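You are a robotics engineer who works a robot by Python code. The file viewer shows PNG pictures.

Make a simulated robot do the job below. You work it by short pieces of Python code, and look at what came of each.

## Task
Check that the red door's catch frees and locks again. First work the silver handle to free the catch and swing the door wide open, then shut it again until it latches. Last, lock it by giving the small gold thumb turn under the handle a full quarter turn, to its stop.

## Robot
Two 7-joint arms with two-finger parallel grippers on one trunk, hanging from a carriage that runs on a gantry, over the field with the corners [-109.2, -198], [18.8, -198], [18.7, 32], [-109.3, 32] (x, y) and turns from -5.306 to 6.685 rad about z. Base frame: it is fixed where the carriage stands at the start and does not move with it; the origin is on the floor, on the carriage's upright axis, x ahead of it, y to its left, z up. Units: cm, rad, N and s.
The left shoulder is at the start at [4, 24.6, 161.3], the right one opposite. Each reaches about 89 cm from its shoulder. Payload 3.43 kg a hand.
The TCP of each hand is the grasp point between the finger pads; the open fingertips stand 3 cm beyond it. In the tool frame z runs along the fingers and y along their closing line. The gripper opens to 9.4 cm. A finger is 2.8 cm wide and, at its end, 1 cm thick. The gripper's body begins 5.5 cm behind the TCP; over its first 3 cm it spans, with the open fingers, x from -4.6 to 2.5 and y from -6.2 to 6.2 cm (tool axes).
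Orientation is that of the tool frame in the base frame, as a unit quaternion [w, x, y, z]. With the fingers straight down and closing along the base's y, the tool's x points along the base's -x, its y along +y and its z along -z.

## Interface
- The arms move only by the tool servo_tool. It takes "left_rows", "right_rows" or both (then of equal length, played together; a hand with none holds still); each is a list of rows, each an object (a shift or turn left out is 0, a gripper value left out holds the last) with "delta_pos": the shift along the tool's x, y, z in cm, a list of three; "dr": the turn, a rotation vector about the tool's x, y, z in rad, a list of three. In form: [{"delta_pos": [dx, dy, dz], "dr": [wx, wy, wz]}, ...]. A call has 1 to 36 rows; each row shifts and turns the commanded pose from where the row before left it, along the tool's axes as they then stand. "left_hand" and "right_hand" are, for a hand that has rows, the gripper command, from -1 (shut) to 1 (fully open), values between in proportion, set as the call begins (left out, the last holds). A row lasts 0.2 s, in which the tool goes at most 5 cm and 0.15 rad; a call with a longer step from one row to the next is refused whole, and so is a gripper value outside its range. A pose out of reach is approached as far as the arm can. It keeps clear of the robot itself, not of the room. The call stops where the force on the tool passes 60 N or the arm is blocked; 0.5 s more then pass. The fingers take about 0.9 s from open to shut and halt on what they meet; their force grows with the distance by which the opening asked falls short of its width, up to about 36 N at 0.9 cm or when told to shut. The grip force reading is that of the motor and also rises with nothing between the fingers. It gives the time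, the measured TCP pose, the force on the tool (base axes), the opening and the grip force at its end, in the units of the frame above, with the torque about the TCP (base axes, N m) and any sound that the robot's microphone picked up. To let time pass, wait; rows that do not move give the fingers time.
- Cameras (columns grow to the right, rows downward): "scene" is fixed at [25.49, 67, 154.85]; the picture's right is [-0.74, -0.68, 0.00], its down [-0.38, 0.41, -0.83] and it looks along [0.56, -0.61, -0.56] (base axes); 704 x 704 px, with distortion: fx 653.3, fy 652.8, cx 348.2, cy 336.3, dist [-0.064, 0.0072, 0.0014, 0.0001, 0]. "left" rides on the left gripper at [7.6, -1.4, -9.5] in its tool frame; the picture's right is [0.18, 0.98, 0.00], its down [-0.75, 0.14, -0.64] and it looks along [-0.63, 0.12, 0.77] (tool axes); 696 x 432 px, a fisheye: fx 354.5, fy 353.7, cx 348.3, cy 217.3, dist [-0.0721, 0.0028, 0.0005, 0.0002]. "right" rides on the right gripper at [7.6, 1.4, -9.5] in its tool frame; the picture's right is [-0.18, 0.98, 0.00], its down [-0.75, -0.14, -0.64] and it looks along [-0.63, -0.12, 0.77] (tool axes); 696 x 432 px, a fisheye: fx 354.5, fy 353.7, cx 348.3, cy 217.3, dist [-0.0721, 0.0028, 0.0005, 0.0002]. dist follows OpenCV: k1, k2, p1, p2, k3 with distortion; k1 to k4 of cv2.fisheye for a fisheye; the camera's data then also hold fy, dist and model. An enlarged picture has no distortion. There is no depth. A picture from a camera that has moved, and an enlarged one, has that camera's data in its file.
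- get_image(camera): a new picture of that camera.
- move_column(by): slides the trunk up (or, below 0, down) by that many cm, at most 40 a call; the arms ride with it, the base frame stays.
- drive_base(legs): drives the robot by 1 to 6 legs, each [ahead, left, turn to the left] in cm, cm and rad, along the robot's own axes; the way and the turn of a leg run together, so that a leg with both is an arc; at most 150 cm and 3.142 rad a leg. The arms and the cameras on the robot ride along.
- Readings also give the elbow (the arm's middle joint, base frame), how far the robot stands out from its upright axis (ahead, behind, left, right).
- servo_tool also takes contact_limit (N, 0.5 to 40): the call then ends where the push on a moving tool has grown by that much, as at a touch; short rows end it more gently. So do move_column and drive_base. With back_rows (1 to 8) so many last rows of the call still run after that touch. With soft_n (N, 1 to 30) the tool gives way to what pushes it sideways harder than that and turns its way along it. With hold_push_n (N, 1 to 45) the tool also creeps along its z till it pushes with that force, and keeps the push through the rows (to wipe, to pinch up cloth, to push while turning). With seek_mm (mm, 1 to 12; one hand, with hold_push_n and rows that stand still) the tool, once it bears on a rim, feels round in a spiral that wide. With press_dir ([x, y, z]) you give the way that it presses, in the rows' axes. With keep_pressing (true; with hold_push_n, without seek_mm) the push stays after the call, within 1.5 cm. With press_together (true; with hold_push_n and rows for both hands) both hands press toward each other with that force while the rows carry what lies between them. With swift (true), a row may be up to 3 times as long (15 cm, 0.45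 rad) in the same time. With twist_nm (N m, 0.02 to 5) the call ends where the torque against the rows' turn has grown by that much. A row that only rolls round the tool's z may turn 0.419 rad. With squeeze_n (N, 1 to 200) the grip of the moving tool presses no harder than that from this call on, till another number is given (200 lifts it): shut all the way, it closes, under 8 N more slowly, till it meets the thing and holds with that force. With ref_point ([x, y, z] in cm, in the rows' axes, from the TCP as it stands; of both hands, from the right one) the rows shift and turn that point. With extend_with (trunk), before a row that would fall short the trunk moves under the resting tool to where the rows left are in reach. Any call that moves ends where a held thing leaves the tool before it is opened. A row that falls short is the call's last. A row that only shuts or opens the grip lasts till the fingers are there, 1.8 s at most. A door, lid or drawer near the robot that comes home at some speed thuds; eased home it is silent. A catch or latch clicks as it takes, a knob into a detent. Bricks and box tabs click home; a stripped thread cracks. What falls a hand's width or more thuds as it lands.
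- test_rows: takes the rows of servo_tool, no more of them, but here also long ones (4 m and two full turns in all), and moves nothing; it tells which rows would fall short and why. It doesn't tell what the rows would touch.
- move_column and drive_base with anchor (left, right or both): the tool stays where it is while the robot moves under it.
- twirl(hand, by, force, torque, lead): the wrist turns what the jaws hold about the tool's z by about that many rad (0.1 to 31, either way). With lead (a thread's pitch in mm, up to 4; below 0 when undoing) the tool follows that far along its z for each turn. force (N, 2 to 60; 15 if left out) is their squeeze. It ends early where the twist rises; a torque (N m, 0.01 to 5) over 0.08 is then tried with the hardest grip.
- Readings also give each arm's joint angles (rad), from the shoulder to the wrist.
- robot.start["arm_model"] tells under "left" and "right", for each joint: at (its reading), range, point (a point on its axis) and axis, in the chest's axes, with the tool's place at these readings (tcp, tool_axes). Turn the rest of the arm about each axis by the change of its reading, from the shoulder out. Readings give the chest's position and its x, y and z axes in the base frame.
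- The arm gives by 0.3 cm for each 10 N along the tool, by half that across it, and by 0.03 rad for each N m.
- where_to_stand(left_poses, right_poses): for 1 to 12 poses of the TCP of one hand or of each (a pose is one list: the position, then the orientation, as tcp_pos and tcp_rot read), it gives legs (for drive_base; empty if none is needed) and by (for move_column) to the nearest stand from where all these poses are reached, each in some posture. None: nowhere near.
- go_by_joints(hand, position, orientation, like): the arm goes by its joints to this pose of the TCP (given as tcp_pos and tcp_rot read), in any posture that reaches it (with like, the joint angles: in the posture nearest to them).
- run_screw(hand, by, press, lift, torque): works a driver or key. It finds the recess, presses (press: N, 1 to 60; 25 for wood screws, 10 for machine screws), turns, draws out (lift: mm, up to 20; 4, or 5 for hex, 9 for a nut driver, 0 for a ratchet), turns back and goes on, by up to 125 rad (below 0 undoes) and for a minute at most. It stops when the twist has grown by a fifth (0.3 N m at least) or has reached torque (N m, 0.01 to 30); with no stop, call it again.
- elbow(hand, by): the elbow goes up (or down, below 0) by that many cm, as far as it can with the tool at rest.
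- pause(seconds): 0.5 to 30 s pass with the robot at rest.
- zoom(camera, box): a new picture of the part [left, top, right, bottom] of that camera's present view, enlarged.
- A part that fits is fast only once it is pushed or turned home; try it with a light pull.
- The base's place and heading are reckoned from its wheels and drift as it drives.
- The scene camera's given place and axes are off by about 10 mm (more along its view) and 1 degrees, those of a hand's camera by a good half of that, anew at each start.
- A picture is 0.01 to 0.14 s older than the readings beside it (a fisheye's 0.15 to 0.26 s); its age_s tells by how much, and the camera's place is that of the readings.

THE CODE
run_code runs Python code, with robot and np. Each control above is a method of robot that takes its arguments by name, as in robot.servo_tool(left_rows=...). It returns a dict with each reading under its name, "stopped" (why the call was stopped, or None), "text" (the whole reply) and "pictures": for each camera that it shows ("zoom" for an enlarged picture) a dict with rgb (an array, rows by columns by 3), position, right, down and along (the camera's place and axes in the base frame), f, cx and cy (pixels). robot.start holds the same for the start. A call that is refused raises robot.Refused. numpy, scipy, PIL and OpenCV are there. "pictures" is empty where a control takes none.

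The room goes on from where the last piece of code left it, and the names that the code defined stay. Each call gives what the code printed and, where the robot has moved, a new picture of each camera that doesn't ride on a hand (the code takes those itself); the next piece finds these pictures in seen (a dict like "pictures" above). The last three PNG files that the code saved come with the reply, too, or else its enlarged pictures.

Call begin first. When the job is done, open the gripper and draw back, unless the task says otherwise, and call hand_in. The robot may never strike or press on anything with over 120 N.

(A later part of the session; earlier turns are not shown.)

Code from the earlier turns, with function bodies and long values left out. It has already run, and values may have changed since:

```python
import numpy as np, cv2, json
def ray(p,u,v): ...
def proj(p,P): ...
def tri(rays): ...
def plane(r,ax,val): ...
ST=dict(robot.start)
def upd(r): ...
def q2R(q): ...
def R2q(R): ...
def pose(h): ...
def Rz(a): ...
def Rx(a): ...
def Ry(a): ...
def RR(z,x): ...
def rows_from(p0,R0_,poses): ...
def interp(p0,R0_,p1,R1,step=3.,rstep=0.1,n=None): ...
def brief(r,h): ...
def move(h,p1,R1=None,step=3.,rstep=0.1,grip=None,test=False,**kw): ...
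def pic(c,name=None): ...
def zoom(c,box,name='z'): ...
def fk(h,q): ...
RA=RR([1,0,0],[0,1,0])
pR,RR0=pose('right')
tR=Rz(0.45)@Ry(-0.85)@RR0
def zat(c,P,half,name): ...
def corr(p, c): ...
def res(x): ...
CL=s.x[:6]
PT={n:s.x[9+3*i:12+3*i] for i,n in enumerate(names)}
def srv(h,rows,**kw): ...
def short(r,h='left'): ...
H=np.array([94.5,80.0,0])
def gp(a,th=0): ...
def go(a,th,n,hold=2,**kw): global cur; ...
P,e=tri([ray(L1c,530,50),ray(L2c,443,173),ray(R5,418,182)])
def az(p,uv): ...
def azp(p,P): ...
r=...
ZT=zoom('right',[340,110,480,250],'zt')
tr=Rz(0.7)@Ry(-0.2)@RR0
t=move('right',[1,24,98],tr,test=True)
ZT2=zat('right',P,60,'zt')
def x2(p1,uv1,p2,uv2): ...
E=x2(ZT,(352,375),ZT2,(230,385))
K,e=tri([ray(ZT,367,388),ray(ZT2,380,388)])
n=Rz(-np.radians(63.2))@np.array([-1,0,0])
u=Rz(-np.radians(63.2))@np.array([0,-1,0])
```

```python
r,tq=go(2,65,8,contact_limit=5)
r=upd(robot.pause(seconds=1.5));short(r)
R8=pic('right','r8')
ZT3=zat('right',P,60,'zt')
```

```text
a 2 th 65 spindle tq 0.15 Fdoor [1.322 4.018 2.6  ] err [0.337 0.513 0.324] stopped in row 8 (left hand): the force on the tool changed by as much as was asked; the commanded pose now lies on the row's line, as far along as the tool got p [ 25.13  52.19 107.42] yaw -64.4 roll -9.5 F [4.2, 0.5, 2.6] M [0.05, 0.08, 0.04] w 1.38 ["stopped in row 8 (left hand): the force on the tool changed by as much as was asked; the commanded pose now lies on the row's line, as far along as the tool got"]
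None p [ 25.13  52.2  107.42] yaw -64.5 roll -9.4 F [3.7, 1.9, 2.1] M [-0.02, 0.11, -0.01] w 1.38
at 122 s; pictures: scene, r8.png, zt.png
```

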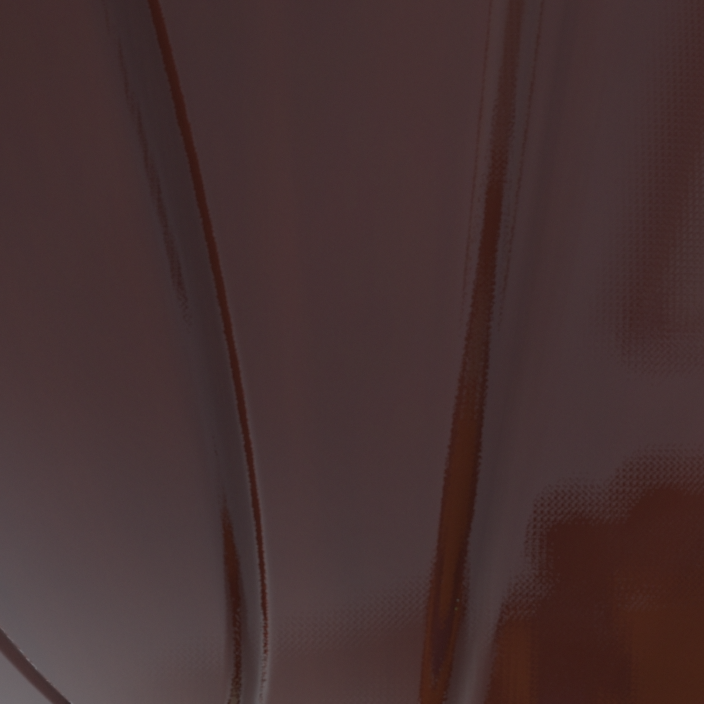

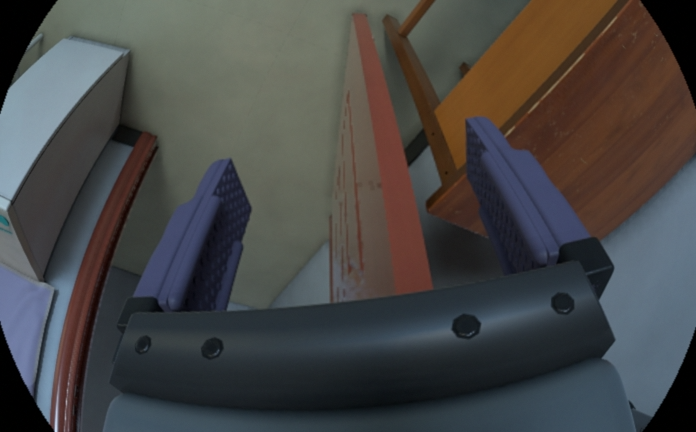

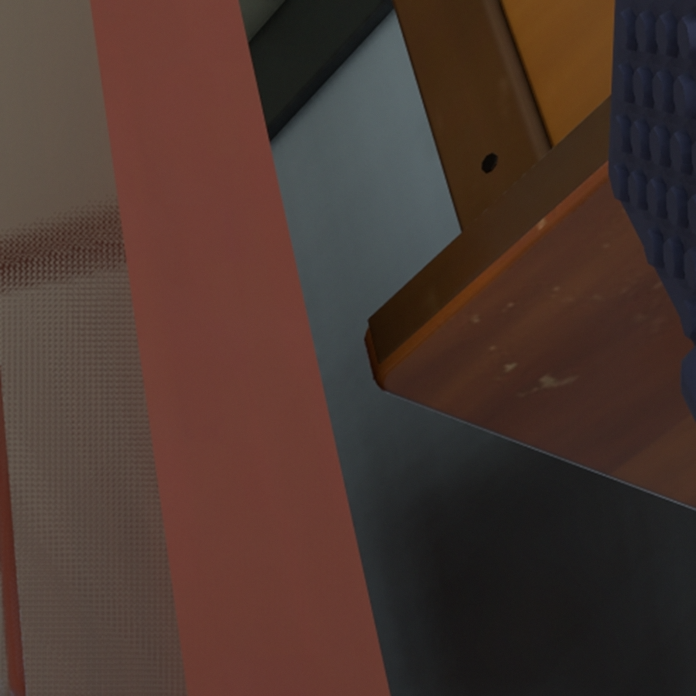

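```python
move('right',[14,4,106],Rz(1.0)@Ry(-0.35)@RR0)
t=move('right',[24,-16,119],tR,test=True)
move('right',[24,-16,119],tR,grip=-0.9)
cur=[2,64.55]
for th in (58,52,45):
    r,tq=go(2,th,8)
    print('   elbow',ST['left_elbow'],ST['left_joint angles'])
    if r['stopped'] or np.linalg.norm(ST['left_force'][:2])>14:break
```

```text
right stop: None p [ 13.99   3.98 106.05] z [ 0.187  0.286 -0.94 ] x [-0.51  -0.79  -0.342] F [-0.5, -0.7, 0.5] M [-0.04, -0.02, 0.01] w 9.4 g 0.0
   q [1.524, 0.417, -1.803, 2.087, -1.082, -0.37, 2.161] elb [12.06, -31.37, 137.21] base [-24.03, 4.22, 0.0] chest [-24.16, 3.93, 139.5]
   >> right joints allow a turn about the tool's z of: [0.873, -5.411]
every row is in reach
right stop: None p [ 24.03 -16.07 119.06] z [ 0.676  0.328 -0.66 ] x [-0.593 -0.29  -0.751] F [0.2, 0.2, -0.1] M [-0.01, -0.04, -0.02] w 0.56 g 0.0
   q [1.562, 1.23, -1.651, 2.354, -0.759, -0.536, 2.005] elb [-5.58, -51.56, 139.34] base [-24.03, 4.22, 0.0] chest [-24.01, 3.89, 139.58]
   >> right joints allow a turn about the tool's z of: [0.873, -5.061]
a 2 th 58 spindle tq 0.20 Fdoor [-0.414  1.791  3.2  ] err [-0.415  0.303  0.374] None p [ 28.46  44.47 107.47] yaw -58.1 roll -9.4 F [1.3, 1.3, 3.2] M [0.01, 0.05, -0.07] w 1.38 
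   elbow [-12.71, 58.41, 125.81] [0.365, 1.159, -0.852, 1.292, 0.061, 1.061, -0.368]
a 2 th 52 spindle tq 0.22 Fdoor [-0.14  -0.017  3.3  ] err [-0.106  0.143  0.334] None p [ 32.6   37.42 107.43] yaw -52.3 roll -9.6 F [-0.1, 0.1, 3.3] M [-0.03, 0.01, -0.03] w 1.38 
   elbow [-10.99, 56.93, 123.71] [0.405, 1.068, -0.86, 1.403, 0.052, 0.784, -0.398]
a 2 th 45 spindle tq 0.25 Fdoor [-0.636 -1.768  3.5  ] err [-0.21   0.091  0.364] None p [ 38.14  30.23 107.46] yaw -45.7 roll -9.4 F [-1.7, -0.8, 3.5] M [0.01, 0.02, -0.01] w 1.38 
   elbow [-7.59, 53.73, 120.37] [0.497, 0.895, -0.887, 1.405, 0.031, 0.524, -0.457]
at 134 s; pictures: scene
```

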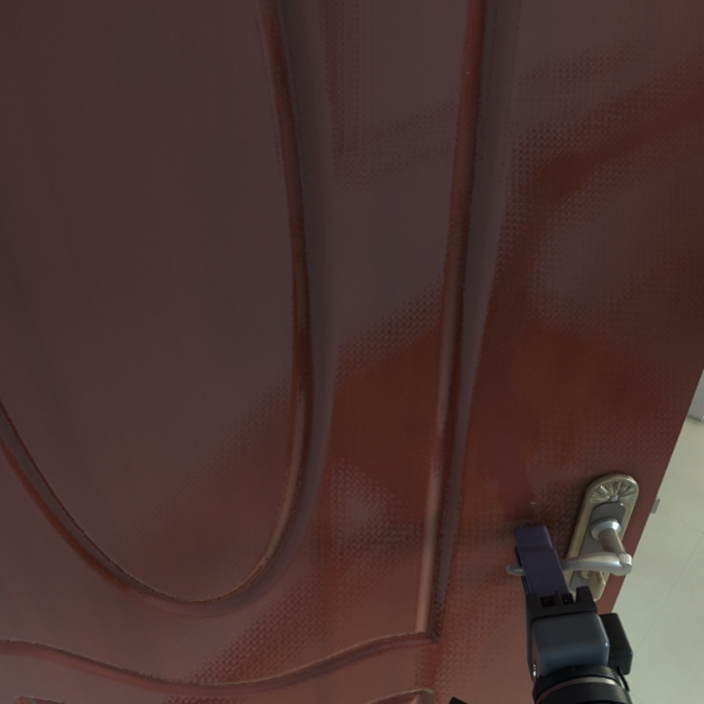

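```python
def relieve(k=0.03,thr=4):
    p,R=pose('left');f=R.T@np.array(ST['left_force'])
    if abs(f[0])>thr:
        r=srv('left',[{'delta_pos':[float(np.clip(k*f[0],-.35,.35)),0,0]},{},{}]);print('relief',end=' ');short(r)
def drv(leg):
    r=upd(robot.drive_base(legs=[leg],anchor='left'));short(r);print('   ',ST['left_elbow'],ST['left_joint angles'],ST['robot x, y, heading']);relieve()
    return not r['stopped'] and np.linalg.norm(ST['left_force'])<18
ok=drv([14,-4,0])
if ok:
    for th in (39,32,25):
        r,tq=go(2,th,8);relieve()
        if r['stopped'] or np.linalg.norm(ST['left_force'][:2])>14:ok=False;break
ok=ok and drv([11,-6,0]) and drv([11,-6,0])
if ok:
    for th in (18,10):
        r,tq=go(2,th,8);relieve()
        if r['stopped'] or np.linalg.norm(ST['left_force'][:2])>14:ok=False;break
print(ok);brief(r,'right')
ZR=zat('right',gp(0,10)[0]+[3,-8,0],80,'zr');L11=pic('left','l11')
```

```text
None p [ 38.16  30.36 107.45] yaw -45.1 roll -9.5 F [-0.6, 0.1, 4.3] M [-0.06, 0.11, 0.02] w 1.38 
    [-3.5, 55.61, 126.34] [0.061, 1.225, -0.794, 1.78, 0.356, 0.518, -0.394] [-10.21, 0.17, 0.004]
a 2 th 39 spindle tq 0.04 Fdoor [-1.754 -1.806  0.8  ] err [-0.252  0.03   0.394] None p [ 43.58  24.59 107.49] yaw -39.3 roll -9.6 F [-2.5, -0.3, 0.8] M [0.01, 0.05, 0.0] w 1.38 
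a 2 th 32 spindle tq 0.10 Fdoor [-0.234 -3.212  1.7  ] err [-0.358  0.025  0.224] None p [ 50.62  18.85 107.32] yaw -32.3 roll -9.7 F [-1.9, -2.6, 1.7] M [-0.01, 0.02, -0.06] w 1.38 
a 2 th 25 spindle tq 0.10 Fdoor [-1.016 -2.791  1.3  ] err [-0.073 -0.039  0.184] None p [ 58.63  13.78 107.28] yaw -25.5 roll -9.7 F [-2.1, -2.1, 1.3] M [0.02, 0.02, 0.01] w 1.38 
None p [ 58.41  13.89 107.31] yaw -25.3 roll -9.8 F [-1.4, -1.8, 1.0] M [-0.07, 0.03, 0.03] w 1.38 
    [12.28, 41.79, 116.03] [0.237, 0.813, -0.829, 1.772, 0.349, -0.023, -0.642] [0.82, -6.08, -0.003]
None p [ 58.45  13.86 107.31] yaw -25.3 roll -9.8 F [-0.9, -1.9, 0.4] M [0.0, 0.13, 0.03] w 1.38 
    [16.43, 41.83, 122.21] [-0.091, 1.101, -0.785, 2.016, 0.583, 0.066, -0.613] [11.71, -12.01, 0.005]
a 2 th 18 spindle tq 0.07 Fdoor [-0.642 -1.26   1.3  ] err [-0.492 -0.103  0.244] None p [ 66.55   9.97 107.34] yaw -18.3 roll -9.7 F [-1.0, -1.0, 1.3] M [-0.01, 0.05, -0.02] w 1.38 
a 2 th 10 spindle tq 0.25 Fdoor [-1.06  -0.898  3.3  ] err [-0.317 -0.105  0.164] None p [ 76.74   6.73 107.26] yaw -10.3 roll -9.8 F [-1.2, -0.7, 3.3] M [0.02, 0.0, 0.04] w 1.38 
True
right stop: None p [ 59.86 -31.97 119.01] z [ 0.674  0.33  -0.661] x [-0.594 -0.291 -0.75 ] F [0.4, -0.3, 0.4] M [0.02, -0.04, 0.02] w 0.56 g 0.1
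   q [1.56, 1.229, -1.653, 2.354, -0.757, -0.536, 2.004] elb [30.1, -67.49, 139.24] base [11.68, -11.99, 0.005] chest [11.65, -12.02, 139.72]
   >> left joints allow a turn about the tool's z of: [2.967, -3.84]
at 155 s; pictures: scene, zr.png, l11.png
```

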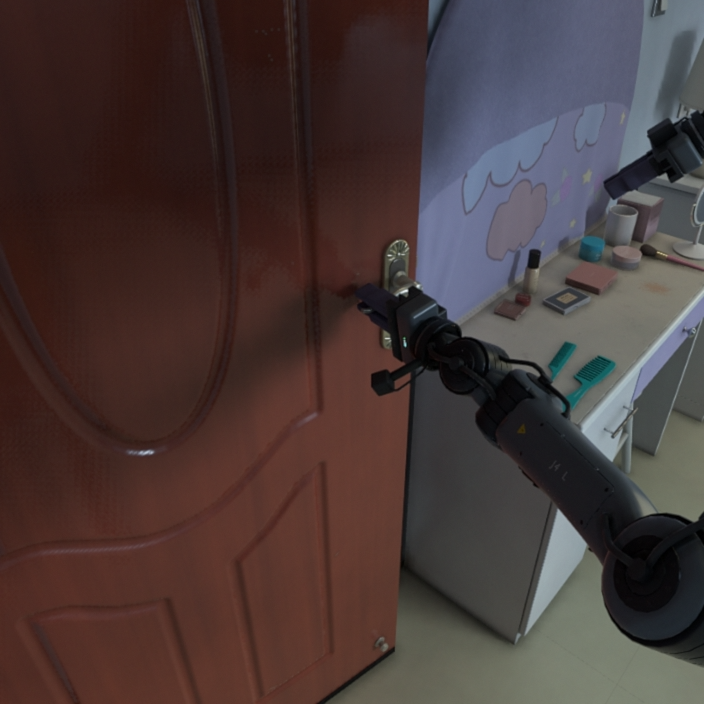

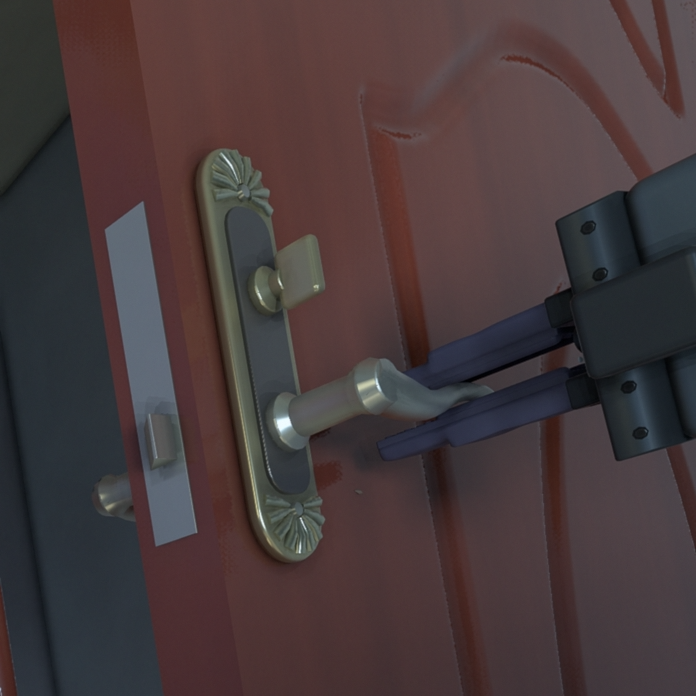

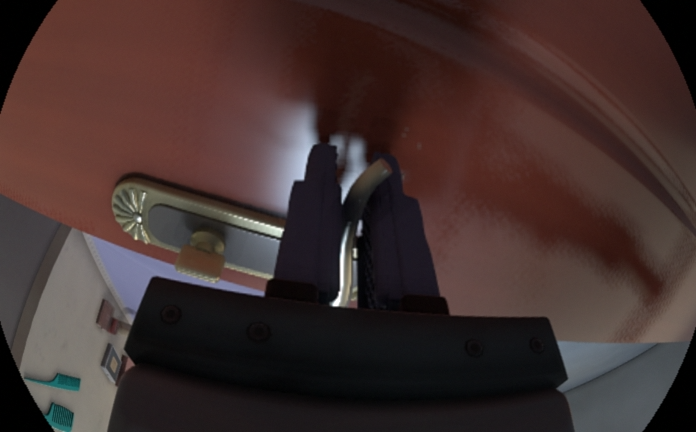

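```python
r,tq=go(2,4,10)
for th in (3,2.2,1.6,1.1,0.7,0.3,0.0,-0.25):
    r,tq=go(2,th,3)
    if r['stopped'] or abs(ST['left_force'][0])>14 or 'click' in r['text']:break
ZR=zat('right',[92,-3,106],60,'zr');L11=pic('left','l11')
```

```text
a 2 th 4 spindle tq 0.15 Fdoor [-1.048 -0.775  3.1  ] err [-0.283 -0.107  0.374] None p [ 84.53   5.27 107.47] yaw -4.5 roll -9.5 F [-1.1, -0.7, 3.1] M [-0.08, -0.1, 0.02] w 1.38 
a 2 th 3 spindle tq 0.18 Fdoor [-0.788 -0.242  4.   ] err [-0.21  -0.081  0.314] None p [ 85.91   5.13 107.41] yaw -3.2 roll -9.5 F [-0.8, -0.2, 4.0] M [-0.11, -0.14, -0.01] w 1.38 
a 2 th 2.2 spindle tq 0.29 Fdoor [-3.697 -0.142  6.3  ] err [-0.548 -0.041  0.274] None p [ 86.62   5.07 107.37] yaw -2.8 roll -10.0 F [-3.7, 0.0, 6.3] M [-0.16, 0.03, 0.02] w 1.38 
a 2 th 1.6 spindle tq 0.29 Fdoor [-6.9   -0.093  6.8  ] err [-0.593 -0.044  0.284] None p [ 87.36   4.99 107.38] yaw -2.3 roll -9.9 F [-6.9, 0.1, 6.8] M [-0.2, -0.07, 0.04] w 1.38 
a 2 th 1.1 spindle tq 0.25 Fdoor [ 1.821 -1.065  3.8  ] err [-0.307 -0.079  0.314] None p [ 88.3    4.89 107.41] yaw -1.5 roll -9.5 F [1.8, -1.1, 3.8] M [-0.02, -0.01, 0.04] w 1.38 
a 2 th 0.7 spindle tq 0.23 Fdoor [-0.78 -1.61  3.3 ] err [-0.372 -0.028  0.324] None p [ 88.76   4.9  107.42] yaw -1.0 roll -9.5 F [-0.8, -1.6, 3.3] M [-0.01, -0.07, 0.02] w 1.38 
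a 2 th 0.3 spindle tq 0.23 Fdoor [-0.289 -2.102  3.6  ] err [-0.346 -0.03   0.244] None p [ 89.31   4.86 107.34] yaw -0.8 roll -9.6 F [-0.3, -2.1, 3.6] M [-0.03, -0.01, 0.01] w 1.38 ['heard: click']
at 164 s; pictures: scene, zr.png, l11.png
```

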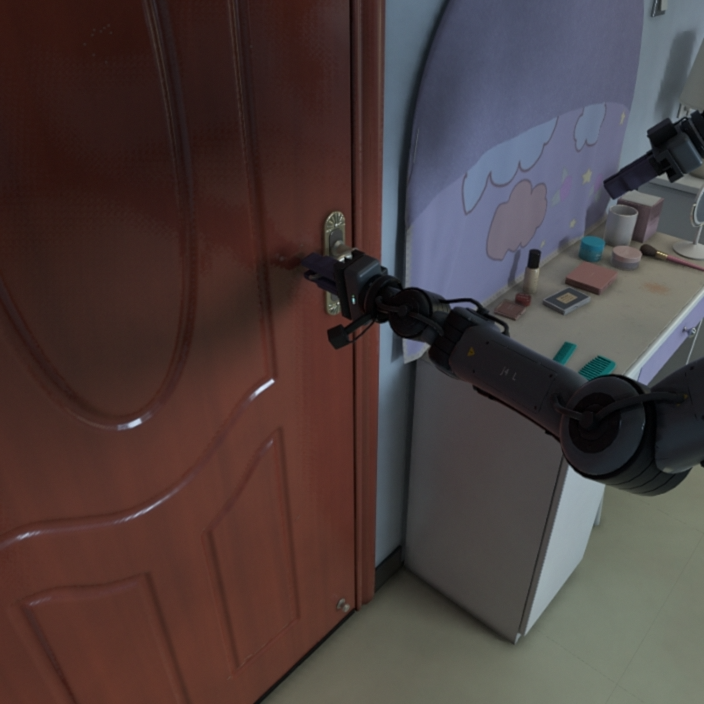

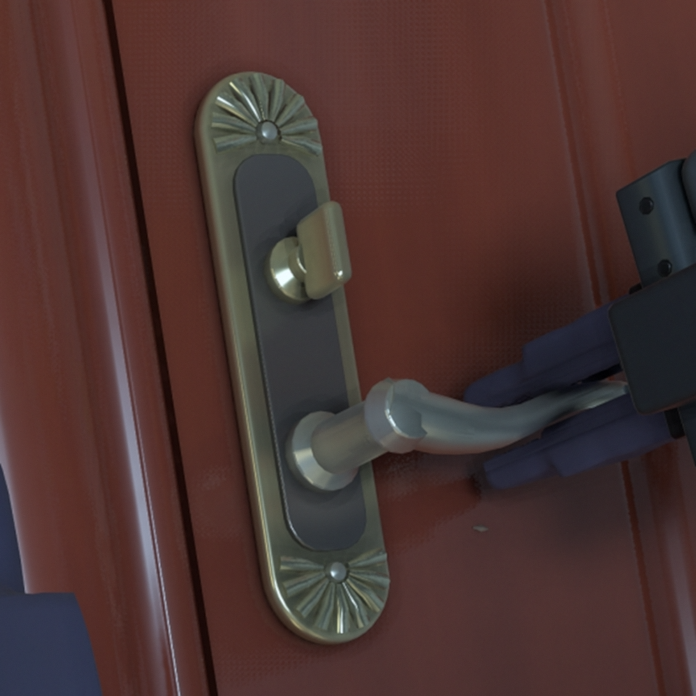

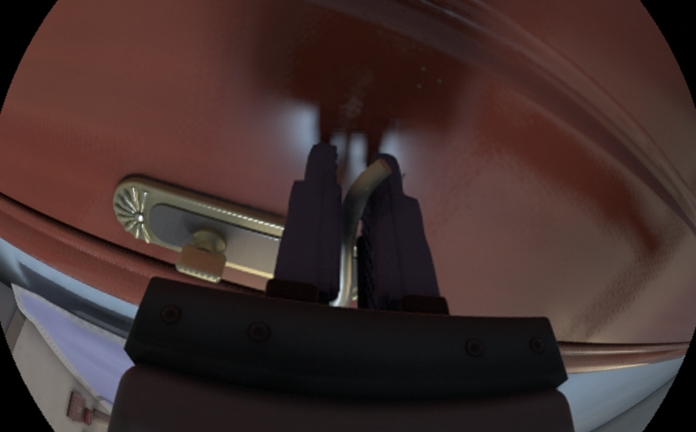

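```python
def creep(sign,lim,maxn=10,d=0.12):
    for i in range(maxn):
        r,tq=go(cur[0],cur[1]+sign*d,1)
        if r['stopped'] or sign*ST['left_force'][0]>lim:return True
    return False
print(creep(-1,4));home=cur[1]
print('pull',creep(+1,4,maxn=11))
r,tq=go(2,home+0.08,6)
```

```text
a 2 th 0.18 spindle tq 0.21 Fdoor [-1.399 -0.304  3.9  ] err [-0.344 -0.079  0.304] None p [ 89.47   4.8  107.4 ] yaw -0.4 roll -9.7 F [-1.4, -0.3, 3.9] M [-0.07, -0.01, -0.09] w 1.38 
a 2 th 0.06 spindle tq 0.13 Fdoor [-0.4 -0.4  2.3] err [-0.351 -0.029  0.254] None p [ 89.62   4.84 107.35] yaw -0.2 roll -9.7 F [-0.4, -0.4, 2.3] M [-0.04, 0.04, 0.02] w 1.38 
a 2 th -0.06 spindle tq 0.27 Fdoor [-0.101 -0.9    4.1  ] err [-0.309  0.011  0.254] None p [ 89.82   4.87 107.35] yaw -0.3 roll -9.8 F [-0.1, -0.9, 4.1] M [-0.03, 0.01, 0.07] w 1.38 
a 2 th -0.18 spindle tq 0.25 Fdoor [-0.705 -1.498  3.8  ] err [-0.356  0.021  0.254] None p [ 89.93   4.87 107.35] yaw -0.3 roll -9.8 F [-0.7, -1.5, 3.8] M [-0.03, 0.02, 0.08] w 1.38 
a 2 th -0.3 spindle tq 0.37 Fdoor [-2.106 -1.089  4.8  ] err [-0.304 -0.01   0.334] None p [ 90.14   4.83 107.43] yaw -0.4 roll -9.6 F [-2.1, -1.1, 4.8] M [0.02, -0.04, 0.04] w 1.38 
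a 2 th -0.42 spindle tq 0.33 Fdoor [-7.201 -0.047  6.8  ] err [-0.471  0.     0.294] None p [ 90.13   4.83 107.39] yaw -0.0 roll -9.9 F [-7.2, -0.1, 6.8] M [-0.16, 0.1, -0.08] w 1.38 
True
a 2 th -0.3 spindle tq 0.33 Fdoor [-3.601 -0.181  5.   ] err [-0.314 -0.01   0.334] None p [ 90.13   4.83 107.43] yaw 0.0 roll -9.6 F [-3.6, -0.2, 5.0] M [-0.03, -0.07, 0.02] w 1.38 
a 2 th -0.18 spindle tq 0.29 Fdoor [ 0.596 -1.402  4.6  ] err [-0.246  0.051  0.334] None p [ 90.04   4.9  107.43] yaw -0.1 roll -9.6 F [0.6, -1.4, 4.6] M [-0.05, -0.08, -0.02] w 1.38 
a 2 th -0.06 spindle tq 0.29 Fdoor [ 0.898 -1.601  4.8  ] err [-0.279 -0.099  0.294] None p [ 89.85   4.76 107.39] yaw -0.1 roll -9.6 F [0.9, -1.6, 4.8] M [-0.05, -0.01, -0.03] w 1.38 
a 2 th 0.06 spindle tq 0.25 Fdoor [ 4.501 -1.095  4.2  ] err [-0.121 -0.109  0.304] None p [ 89.85   4.76 107.4 ] yaw -0.0 roll -9.6 F [4.5, -1.1, 4.2] M [-0.05, -0.03, 0.0] w 1.38 
pull True
a 2 th -0.33999999999999997 spindle tq 0.24 Fdoor [-4.301 -0.174  3.9  ] err [-0.447 -0.116  0.344] None p [ 90.05   4.72 107.44] yaw 0.1 roll -9.6 F [-4.3, -0.2, 3.9] M [-0.04, -0.02, 0.05] w 1.38
at 173 s; pictures: scene
```

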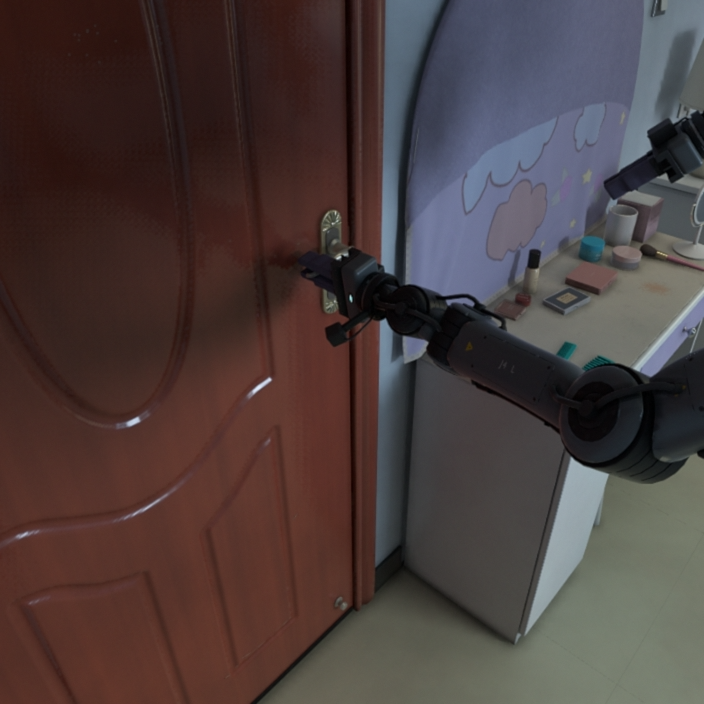

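```python
r,tq=go(0,cur[1],2)
r=srv('left',[{}]*4,left_hand=-0.1);short(r)
p,R=pose('left')
move('left',p+[-9,0,0],R,step=1.5)
move('left',[80,3,103],RA,grip=1.0)
VD=zat('left',[92.5,-2.4,103],100,'vd')
RD=Rx(-np.pi/2)@RA
move('left',[82,-2.4,101.4],RD)
VE=zat('left',[92.5,-2.4,103],100,'ve')
for V_,n in((VD,'D'),(VE,'E')):
    c=corr(V_,CL);print(n,{k:proj(c,PT[k]).round(0) for k in('turn','turntop','turnbot','trose','botboss','topboss','hub')})
```

```text
a 0 th -0.33999999999999997 spindle tq -0.16 Fdoor [-2.596  0.715  1.2  ] err [-0.447 -0.112  0.12 ] None p [ 90.05   4.73 107.47] yaw 0.0 roll -8.2 F [-2.6, 0.7, 1.2] M [-0.25, 0.03, -0.05] w 1.38 
None p [ 90.17   4.76 107.56] yaw -0.0 roll -7.6 F [-0.1, 0.4, -1.2] M [0.0, 0.0, 0.0] w 4.27 
left stop: None p [ 81.19   4.7  107.54] z [ 1.    -0.001 -0.01 ] x [-0.001  0.992 -0.13 ] F [0.1, 0.0, -0.5] M [-0.03, 0.03, 0.0] w 4.27 g 0.1
   q [0.449, 0.34, -0.829, 1.382, 0.621, -0.278, -0.944] elb [31.55, 21.59, 111.3] base [11.69, -12.0, 0.005] chest [11.64, -11.91, 139.7]
   >> left joints allow a turn about the tool's z of: [3.316, -2.618]
left stop: None p [ 79.96   2.9  103.01] z [ 1.    -0.002  0.   ] x [ 0.002  1.    -0.006] F [0.3, -0.3, -0.4] M [0.03, 0.03, -0.01] w 9.34 g 0.0
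   q [0.436, 0.283, -0.899, 1.251, 0.698, -0.178, -1.031] elb [31.11, 19.88, 110.5] base [11.69, -11.99, 0.005] chest [11.63, -11.91, 139.7]
   >> left joints allow a turn about the tool's z of: [3.142, -2.793]
left stop: None p [ 82.05  -2.17 101.41] z [ 1.     0.001 -0.001] x [-0.001  0.001 -1.   ] F [-0.3, 0.1, 0.7] M [0.02, 0.02, -0.02] w 9.34 g 0.2
   q [0.353, -0.086, -0.422, 1.079, 0.428, 0.093, 0.115] elb [29.77, 8.42, 109.04] base [11.69, -12.0, 0.005] chest [11.63, -11.9, 139.7]
   >> left joints allow a turn about the tool's z of: [5.061, -0.524]
D {'turn': array([294., 416.]), 'turntop': array([346., 424.]), 'turnbot': array([243., 407.]), 'trose': array([301., 357.]), 'botboss': array([104., 329.]), 'topboss': array([686., 421.]), 'hub': array([555., 521.])}
E {'turn': array([371., 373.]), 'turntop': array([363., 431.]), 'turnbot': array([383., 314.]), 'trose': array([377., 324.]), 'botboss': array([416.,  69.]), 'topboss': array([312., 681.]), 'hub': array([306., 677.])}
at 181 s; pictures: scene, vd.png, ve.png
```

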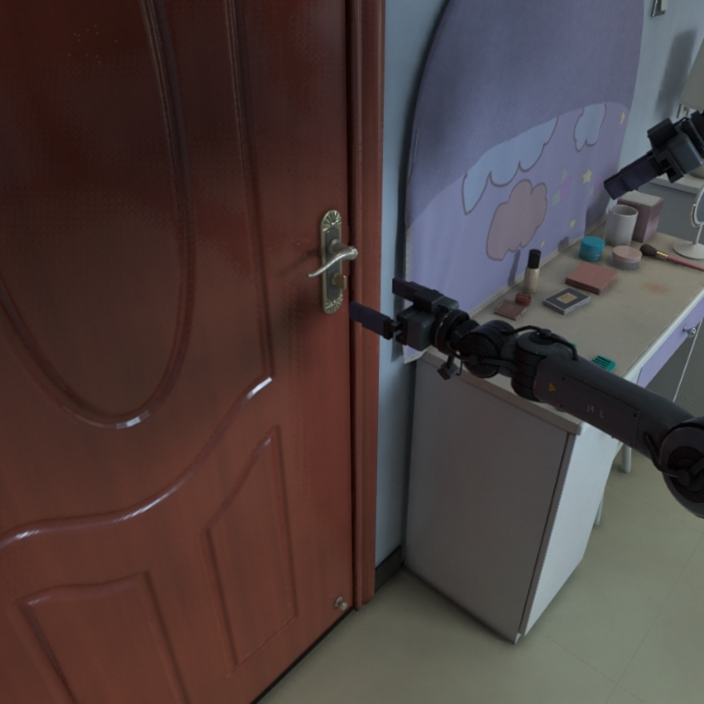

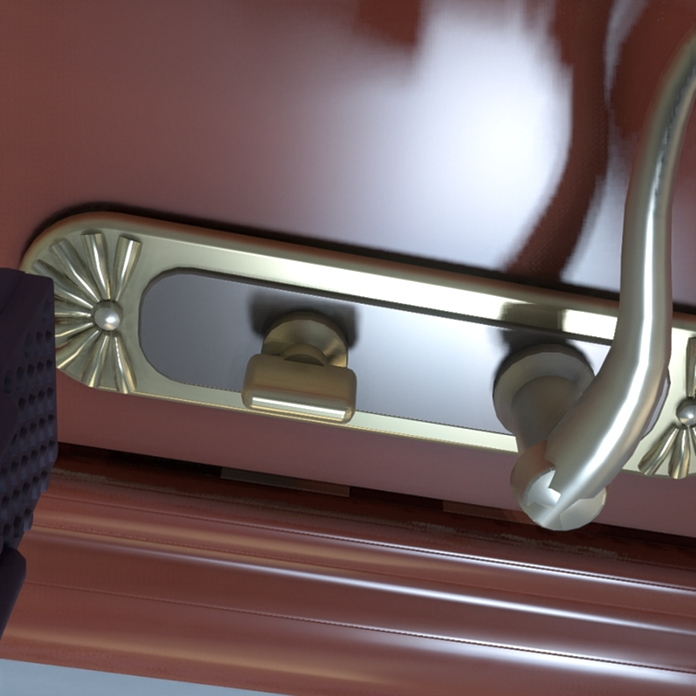

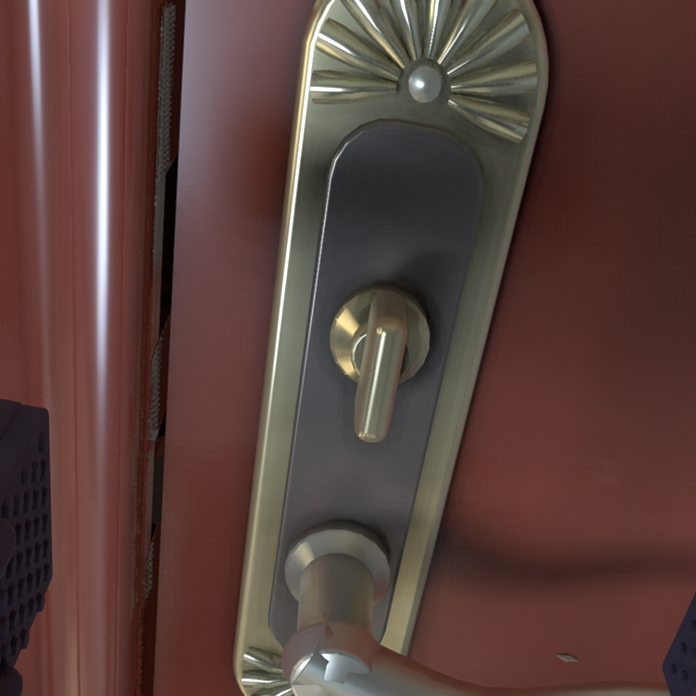

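```python
VDc=corr(VD,CL);VEc=corr(VE,CL)
for n,a,b in (('bot',(107,317),(424,82)),('turn',(298,408),(381,382)),('top',(349,417),(371,438)),('low',(249,402),(392,326)),('rose',(306,350),(380,336)),('hub',(555,511),(315,680))):
    print(n,tri([ray(VDc,*a),ray(VEc,*b)]))
print('blade inner end',plane(ray(VDc,300,363),1,-2.0), 'rose front',plane(ray(VDc,305,345),1,-1.9))
```

```text
bot (array([94.687, -2.302, 96.722]), [0.09, 0.09])
turn (array([ 92.023,  -2.244, 101.503]), [0.03, 0.03])
top (array([ 91.968,  -2.222, 102.68 ]), [0.03, 0.03])
low (array([ 91.98 ,  -2.262, 100.378]), [0.02, 0.02])
rose (array([ 94.575,  -2.203, 101.557]), [0.08, 0.08])
hub (array([ 89.988,  -2.533, 107.463]), [0.06, 0.06])
blade inner end [ 93.648  -2.    101.381] rose front [ 94.363  -1.9   101.44 ]
at 181 s; pictures: none, as the robot has not moved
```

```python
r=upd(robot.elbow(hand='left',by=3));brief(r,'left')
T=np.array([90.55,-2.24,101.5])
move('left',[86.5,T[1],T[2]],RD,grip=-0.5,step=1.5)
p,R=pose('left')
move('left',T,RD,step=0.5,contact_limit=4)
VF=zat('left',[92.5,-2.24,101.5],90,'vf')
ZR=zat('right',[91,-2.2,102],40,'zr')
```

```text
left stop: None p [ 82.06  -2.18 101.4 ] z [1.    0.004 0.   ] x [-0.     0.004 -1.   ] F [0.1, 0.3, 0.6] M [-0.01, -0.01, -0.02] w 9.34 g 0.0
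   q [0.571, 0.141, -1.063, 0.986, 0.792, -0.185, 0.646] elb [34.94, 14.8, 112.1] base [11.69, -12.0, 0.005] chest [11.64, -11.91, 139.72]
left stop: None p [ 86.59  -2.28 101.53] z [ 1.     0.004 -0.001] x [-0.001  0.001 -1.   ] F [-0.4, -0.5, 0.3] M [-0.01, 0.01, 0.0] w 2.36 g 0.0
   q [0.674, 0.03, -1.007, 0.721, 0.712, -0.087, 0.714] elb [38.12, 10.87, 114.28] base [11.69, -11.99, 0.005] chest [11.65, -11.91, 139.72]
   >> left joints allow a turn about the tool's z of: [5.236, -2.618]
left stop: None p [ 90.47  -2.26 101.45] z [ 1.    -0.003  0.001] x [ 0.001  0.003 -1.   ] F [-0.2, -0.2, 0.8] M [0.03, 0.0, -0.01] w 2.36 g 0.1
   q [0.838, -0.204, -0.581, 0.23, 0.536, 0.307, 0.52] elb [41.98, 4.25, 119.62] base [11.69, -11.99, 0.005] chest [11.65, -11.9, 139.67]
   >> left joints allow a turn about the tool's z of: [3.491, -4.189]
at 186 s; pictures: scene, vf.png, zr.png
```

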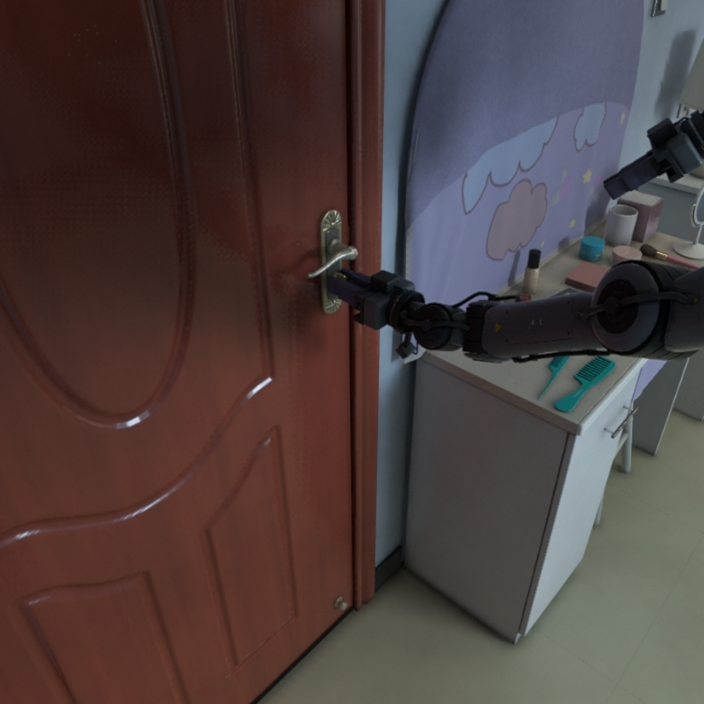

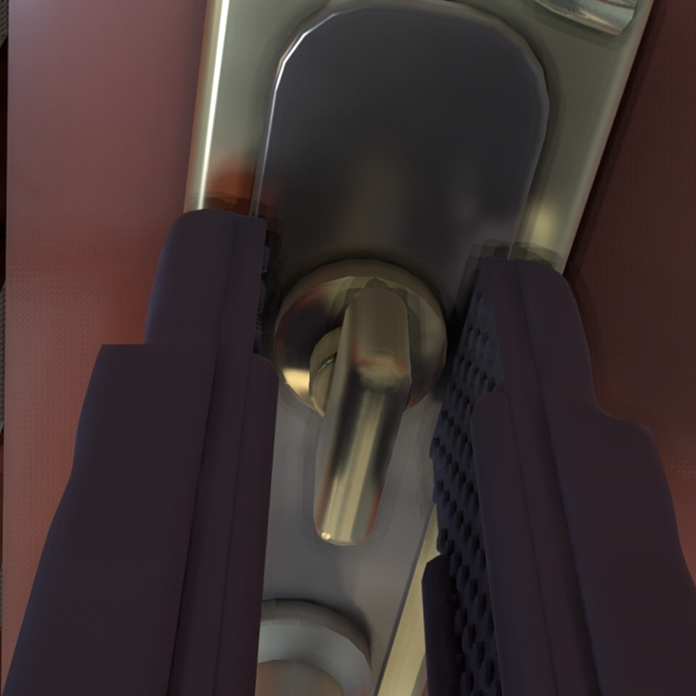

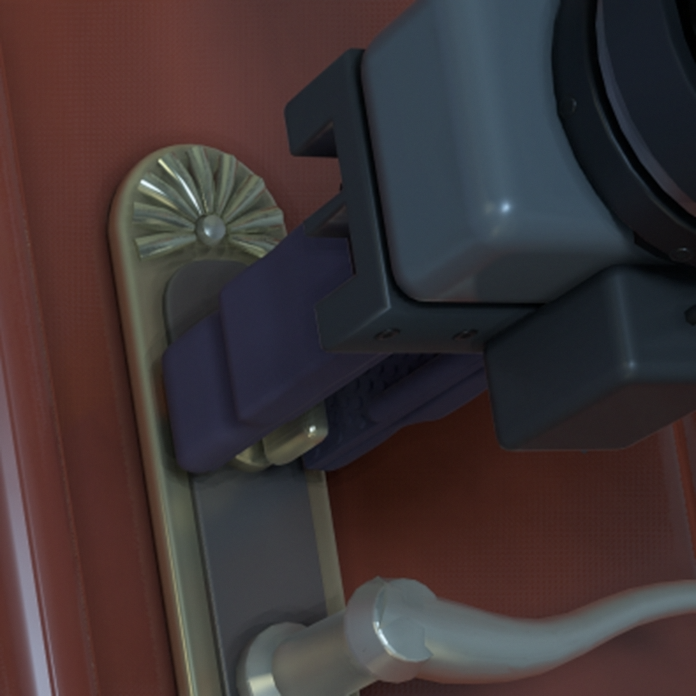

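```python
move('left',[84,T[1],T[2]],RD,step=1.0)
r=upd(robot.move_column(by=-8,anchor='left'));brief(r,'left');brief(r,'right')
move('left',[87,T[1],T[2]],RD,step=1.0)
move('left',T,RD,step=0.5,contact_limit=4)
VF=zat('left',[92.5,-2.24,101.5],90,'vf')
```

```text
left stop: None p [ 84.    -2.18 101.48] z [ 1.    -0.004  0.006] x [ 0.006 -0.004 -1.   ] F [0.3, -0.8, 0.6] M [0.0, 0.0, -0.01] w 2.36 g 0.0
   q [0.532, 0.047, -0.813, 0.923, 0.653, -0.03, 0.499] elb [34.46, 11.89, 111.32] base [11.69, -12.0, 0.005] chest [11.64, -11.9, 139.72]
   >> left joints allow a turn about the tool's z of: [5.061, -1.92]
left stop: None p [ 84.01  -2.18 101.52] z [ 1.    -0.001  0.006] x [ 0.006 -0.004 -1.   ] F [-0.3, -0.2, -1.1] M [0.01, 0.0, 0.01] w 2.36 g 0.1
   q [0.538, 0.145, -0.824, 1.223, 0.639, -0.255, 0.412] elb [34.88, 15.31, 103.54] base [11.69, -12.0, 0.005] chest [11.71, -11.98, 131.73]
right stop: None p [ 59.75 -32.1  110.9 ] z [ 0.676  0.325 -0.662] x [-0.595 -0.29  -0.75 ] F [-0.2, 0.0, -0.1] M [0.03, -0.01, 0.03] w 0.56 g 0.0
   q [1.56, 1.229, -1.655, 2.353, -0.756, -0.538, 2.002] elb [30.18, -67.72, 131.47] base [11.69, -12.0, 0.005] chest [11.71, -11.98, 131.73]
left stop: None p [ 87.1   -2.34 101.62] z [ 1.     0.006 -0.008] x [-0.008 -0.003 -1.   ] F [0.5, 0.6, 0.4] M [0.0, -0.03, 0.01] w 2.36 g 0.0
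   q [0.611, 0.089, -0.796, 1.077, 0.597, -0.223, 0.443] elb [37.1, 13.28, 105.15] base [11.69, -11.99, 0.005] chest [11.71, -11.98, 131.72]
   >> left joints allow a turn about the tool's z of: [5.411, -1.745]
left stop: None p [ 90.41  -2.3  101.47] z [1. 0. 0.] x [ 0.  0. -1.] F [-0.6, -0.9, 0.4] M [0.03, -0.05, 0.0] w 2.36 g 0.1
   q [0.707, 0.021, -0.768, 0.867, 0.546, -0.134, 0.489] elb [39.33, 11.35, 107.34] base [11.69, -12.0, 0.005] chest [11.72, -11.98, 131.72]
   >> left joints allow a turn about the tool's z of: [5.411, -2.094]
at 193 s; pictures: scene, vf.png
```

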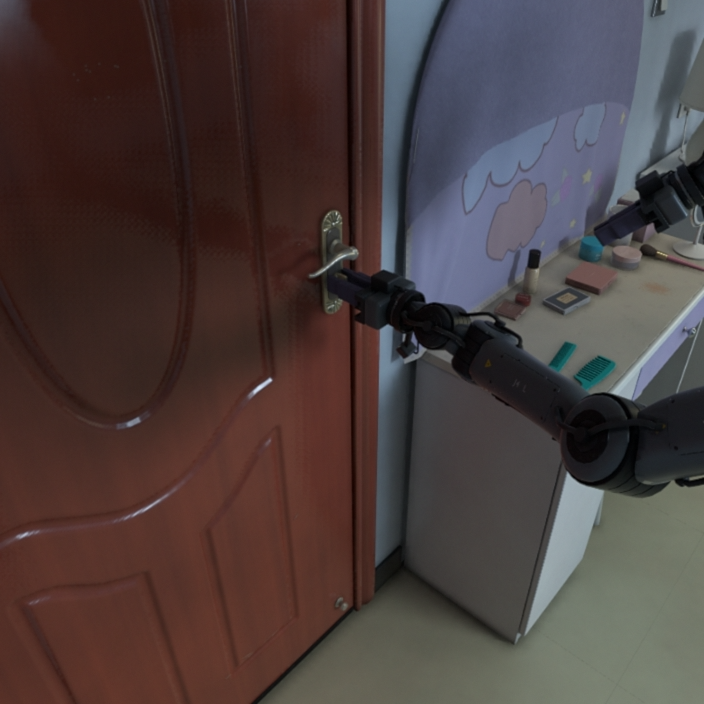

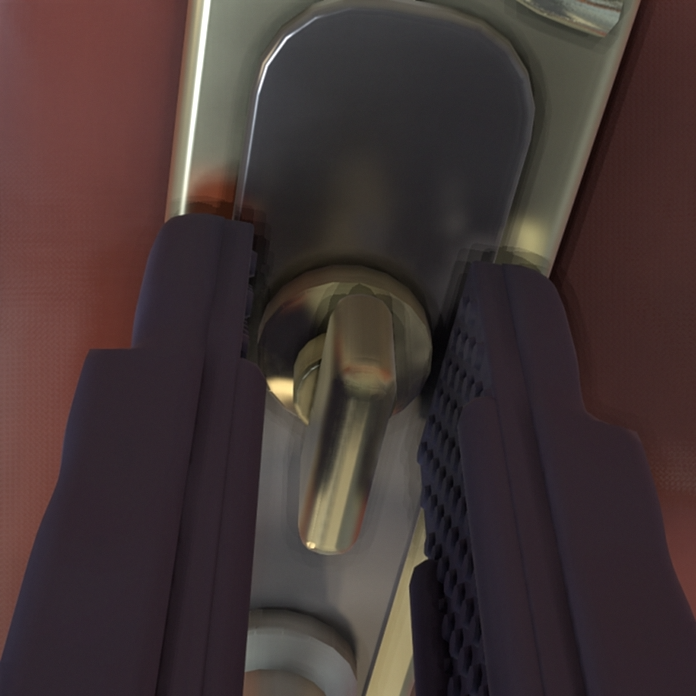

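```python
r=srv('left',[{}]*6,left_hand=-1);short(r)
roll=0
def roll_now():
    p,R=pose('left');return np.degrees(np.arctan2(R[1,0],-R[2,0]))
if ST['left_grip_width']<1.0:
    for i in range(4):
        r=srv('left',[{'dr':[0,0,np.radians(2)]},{},{}]);print('%.1f'%roll_now(),end=' ');short(r)
        if abs(ST['left_moment'][0])>0.3:break
VF=zat('left',[92.5,-2.24,101.5],90,'vf')
```

```text
None p [ 90.32  -2.19 101.36] yaw 0.2 roll -89.6 F [0.5, 1.8, -0.4] M [-0.01, 0.01, 0.05] w 2.05
at 195 s; pictures: scene, vf.png
```

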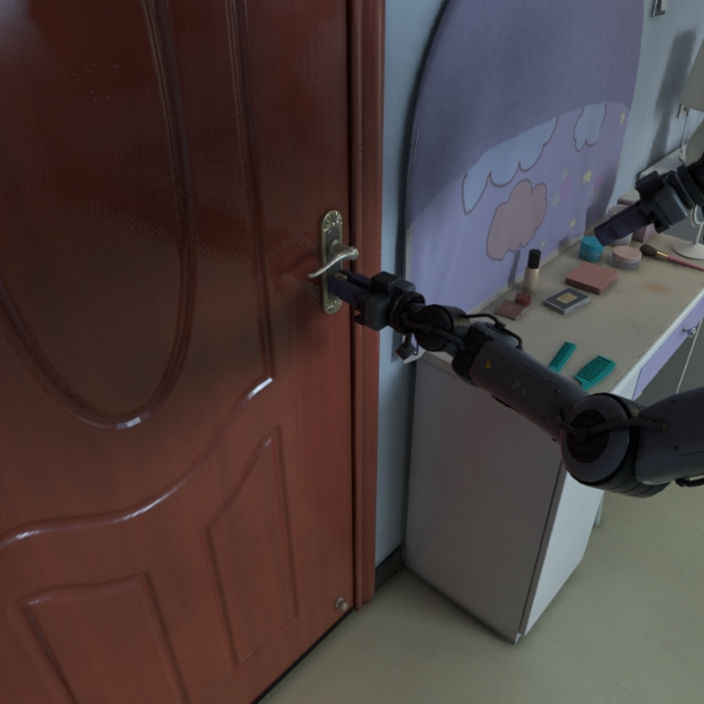

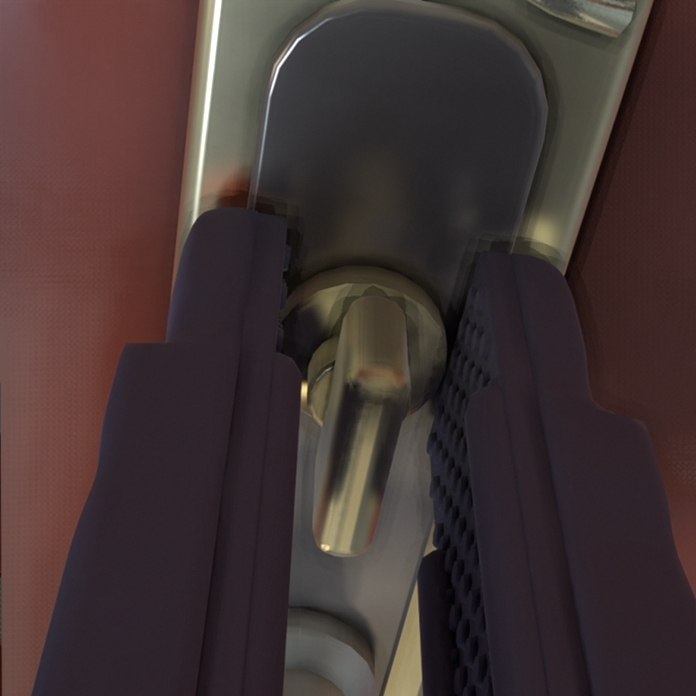

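```python
r=srv('left',[{}]*4,left_hand=-0.4);short(r)
r=srv('left',[{'delta_pos':[0,0.06,-0.5]},{},{}]);short(r)
r=srv('left',[{}]*6,left_hand=-1);short(r)
VF=zat('left',[92.5,-2.24,101.5],90,'vf')
ZR=zat('right',[91,-2.2,102],40,'zr')
```

```text
None p [ 90.55  -2.29 101.32] yaw -0.1 roll -89.5 F [0.0, -0.3, -0.3] M [0.01, 0.0, 0.01] w 2.86 
None p [ 90.05  -2.27 101.44] yaw -0.0 roll -89.6 F [0.1, 0.2, -0.3] M [0.0, 0.0, 0.04] w 2.86 
None p [ 90.05  -2.29 101.43] yaw -0.1 roll -89.5 F [-0.1, -0.1, 1.1] M [0.02, -0.02, -0.04] w 1.17
at 199 s; pictures: scene, vf.png, zr.png
```

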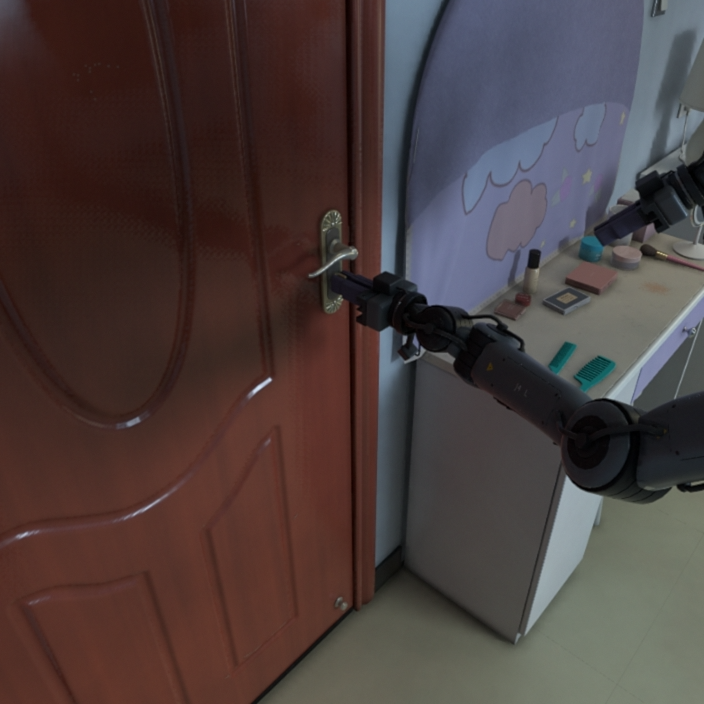

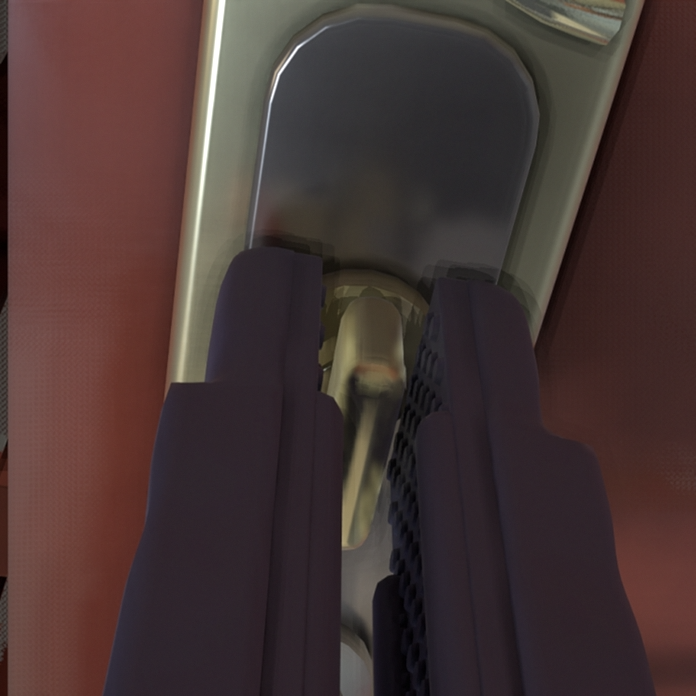

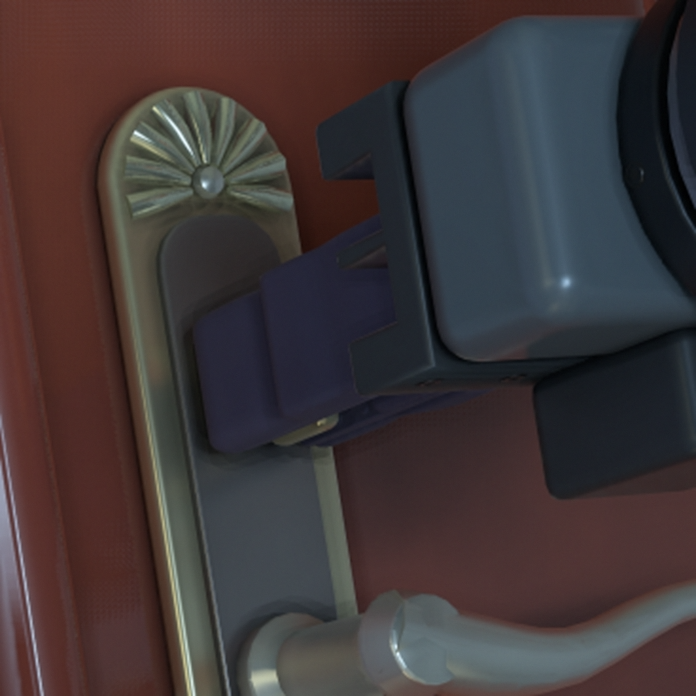

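```python
r=srv('left',[{}]*4,left_hand=-0.55);short(r)
r=srv('left',[{'delta_pos':[0,0,-0.45]},{},{}]);short(r)
r=srv('left',[{}]*6,left_hand=-1);short(r)
VF=zat('left',[92.5,-2.24,101.5],90,'vf')
ZR=zat('right',[91,-2.2,102],40,'zr')
```

```text
None p [ 90.05  -2.28 101.43] yaw -0.2 roll -89.7 F [0.5, 1.2, -1.2] M [0.02, 0.07, 0.0] w 2.05 
None p [ 89.49  -2.24 101.45] yaw -0.2 roll -89.6 F [0.2, -0.8, 0.6] M [-0.01, 0.02, 0.0] w 2.05 
None p [ 89.46  -2.26 101.42] yaw -0.2 roll -89.8 F [-0.5, -0.7, 0.6] M [0.03, -0.01, -0.03] w 1.15
at 203 s; pictures: scene, vf.png, zr.png
```

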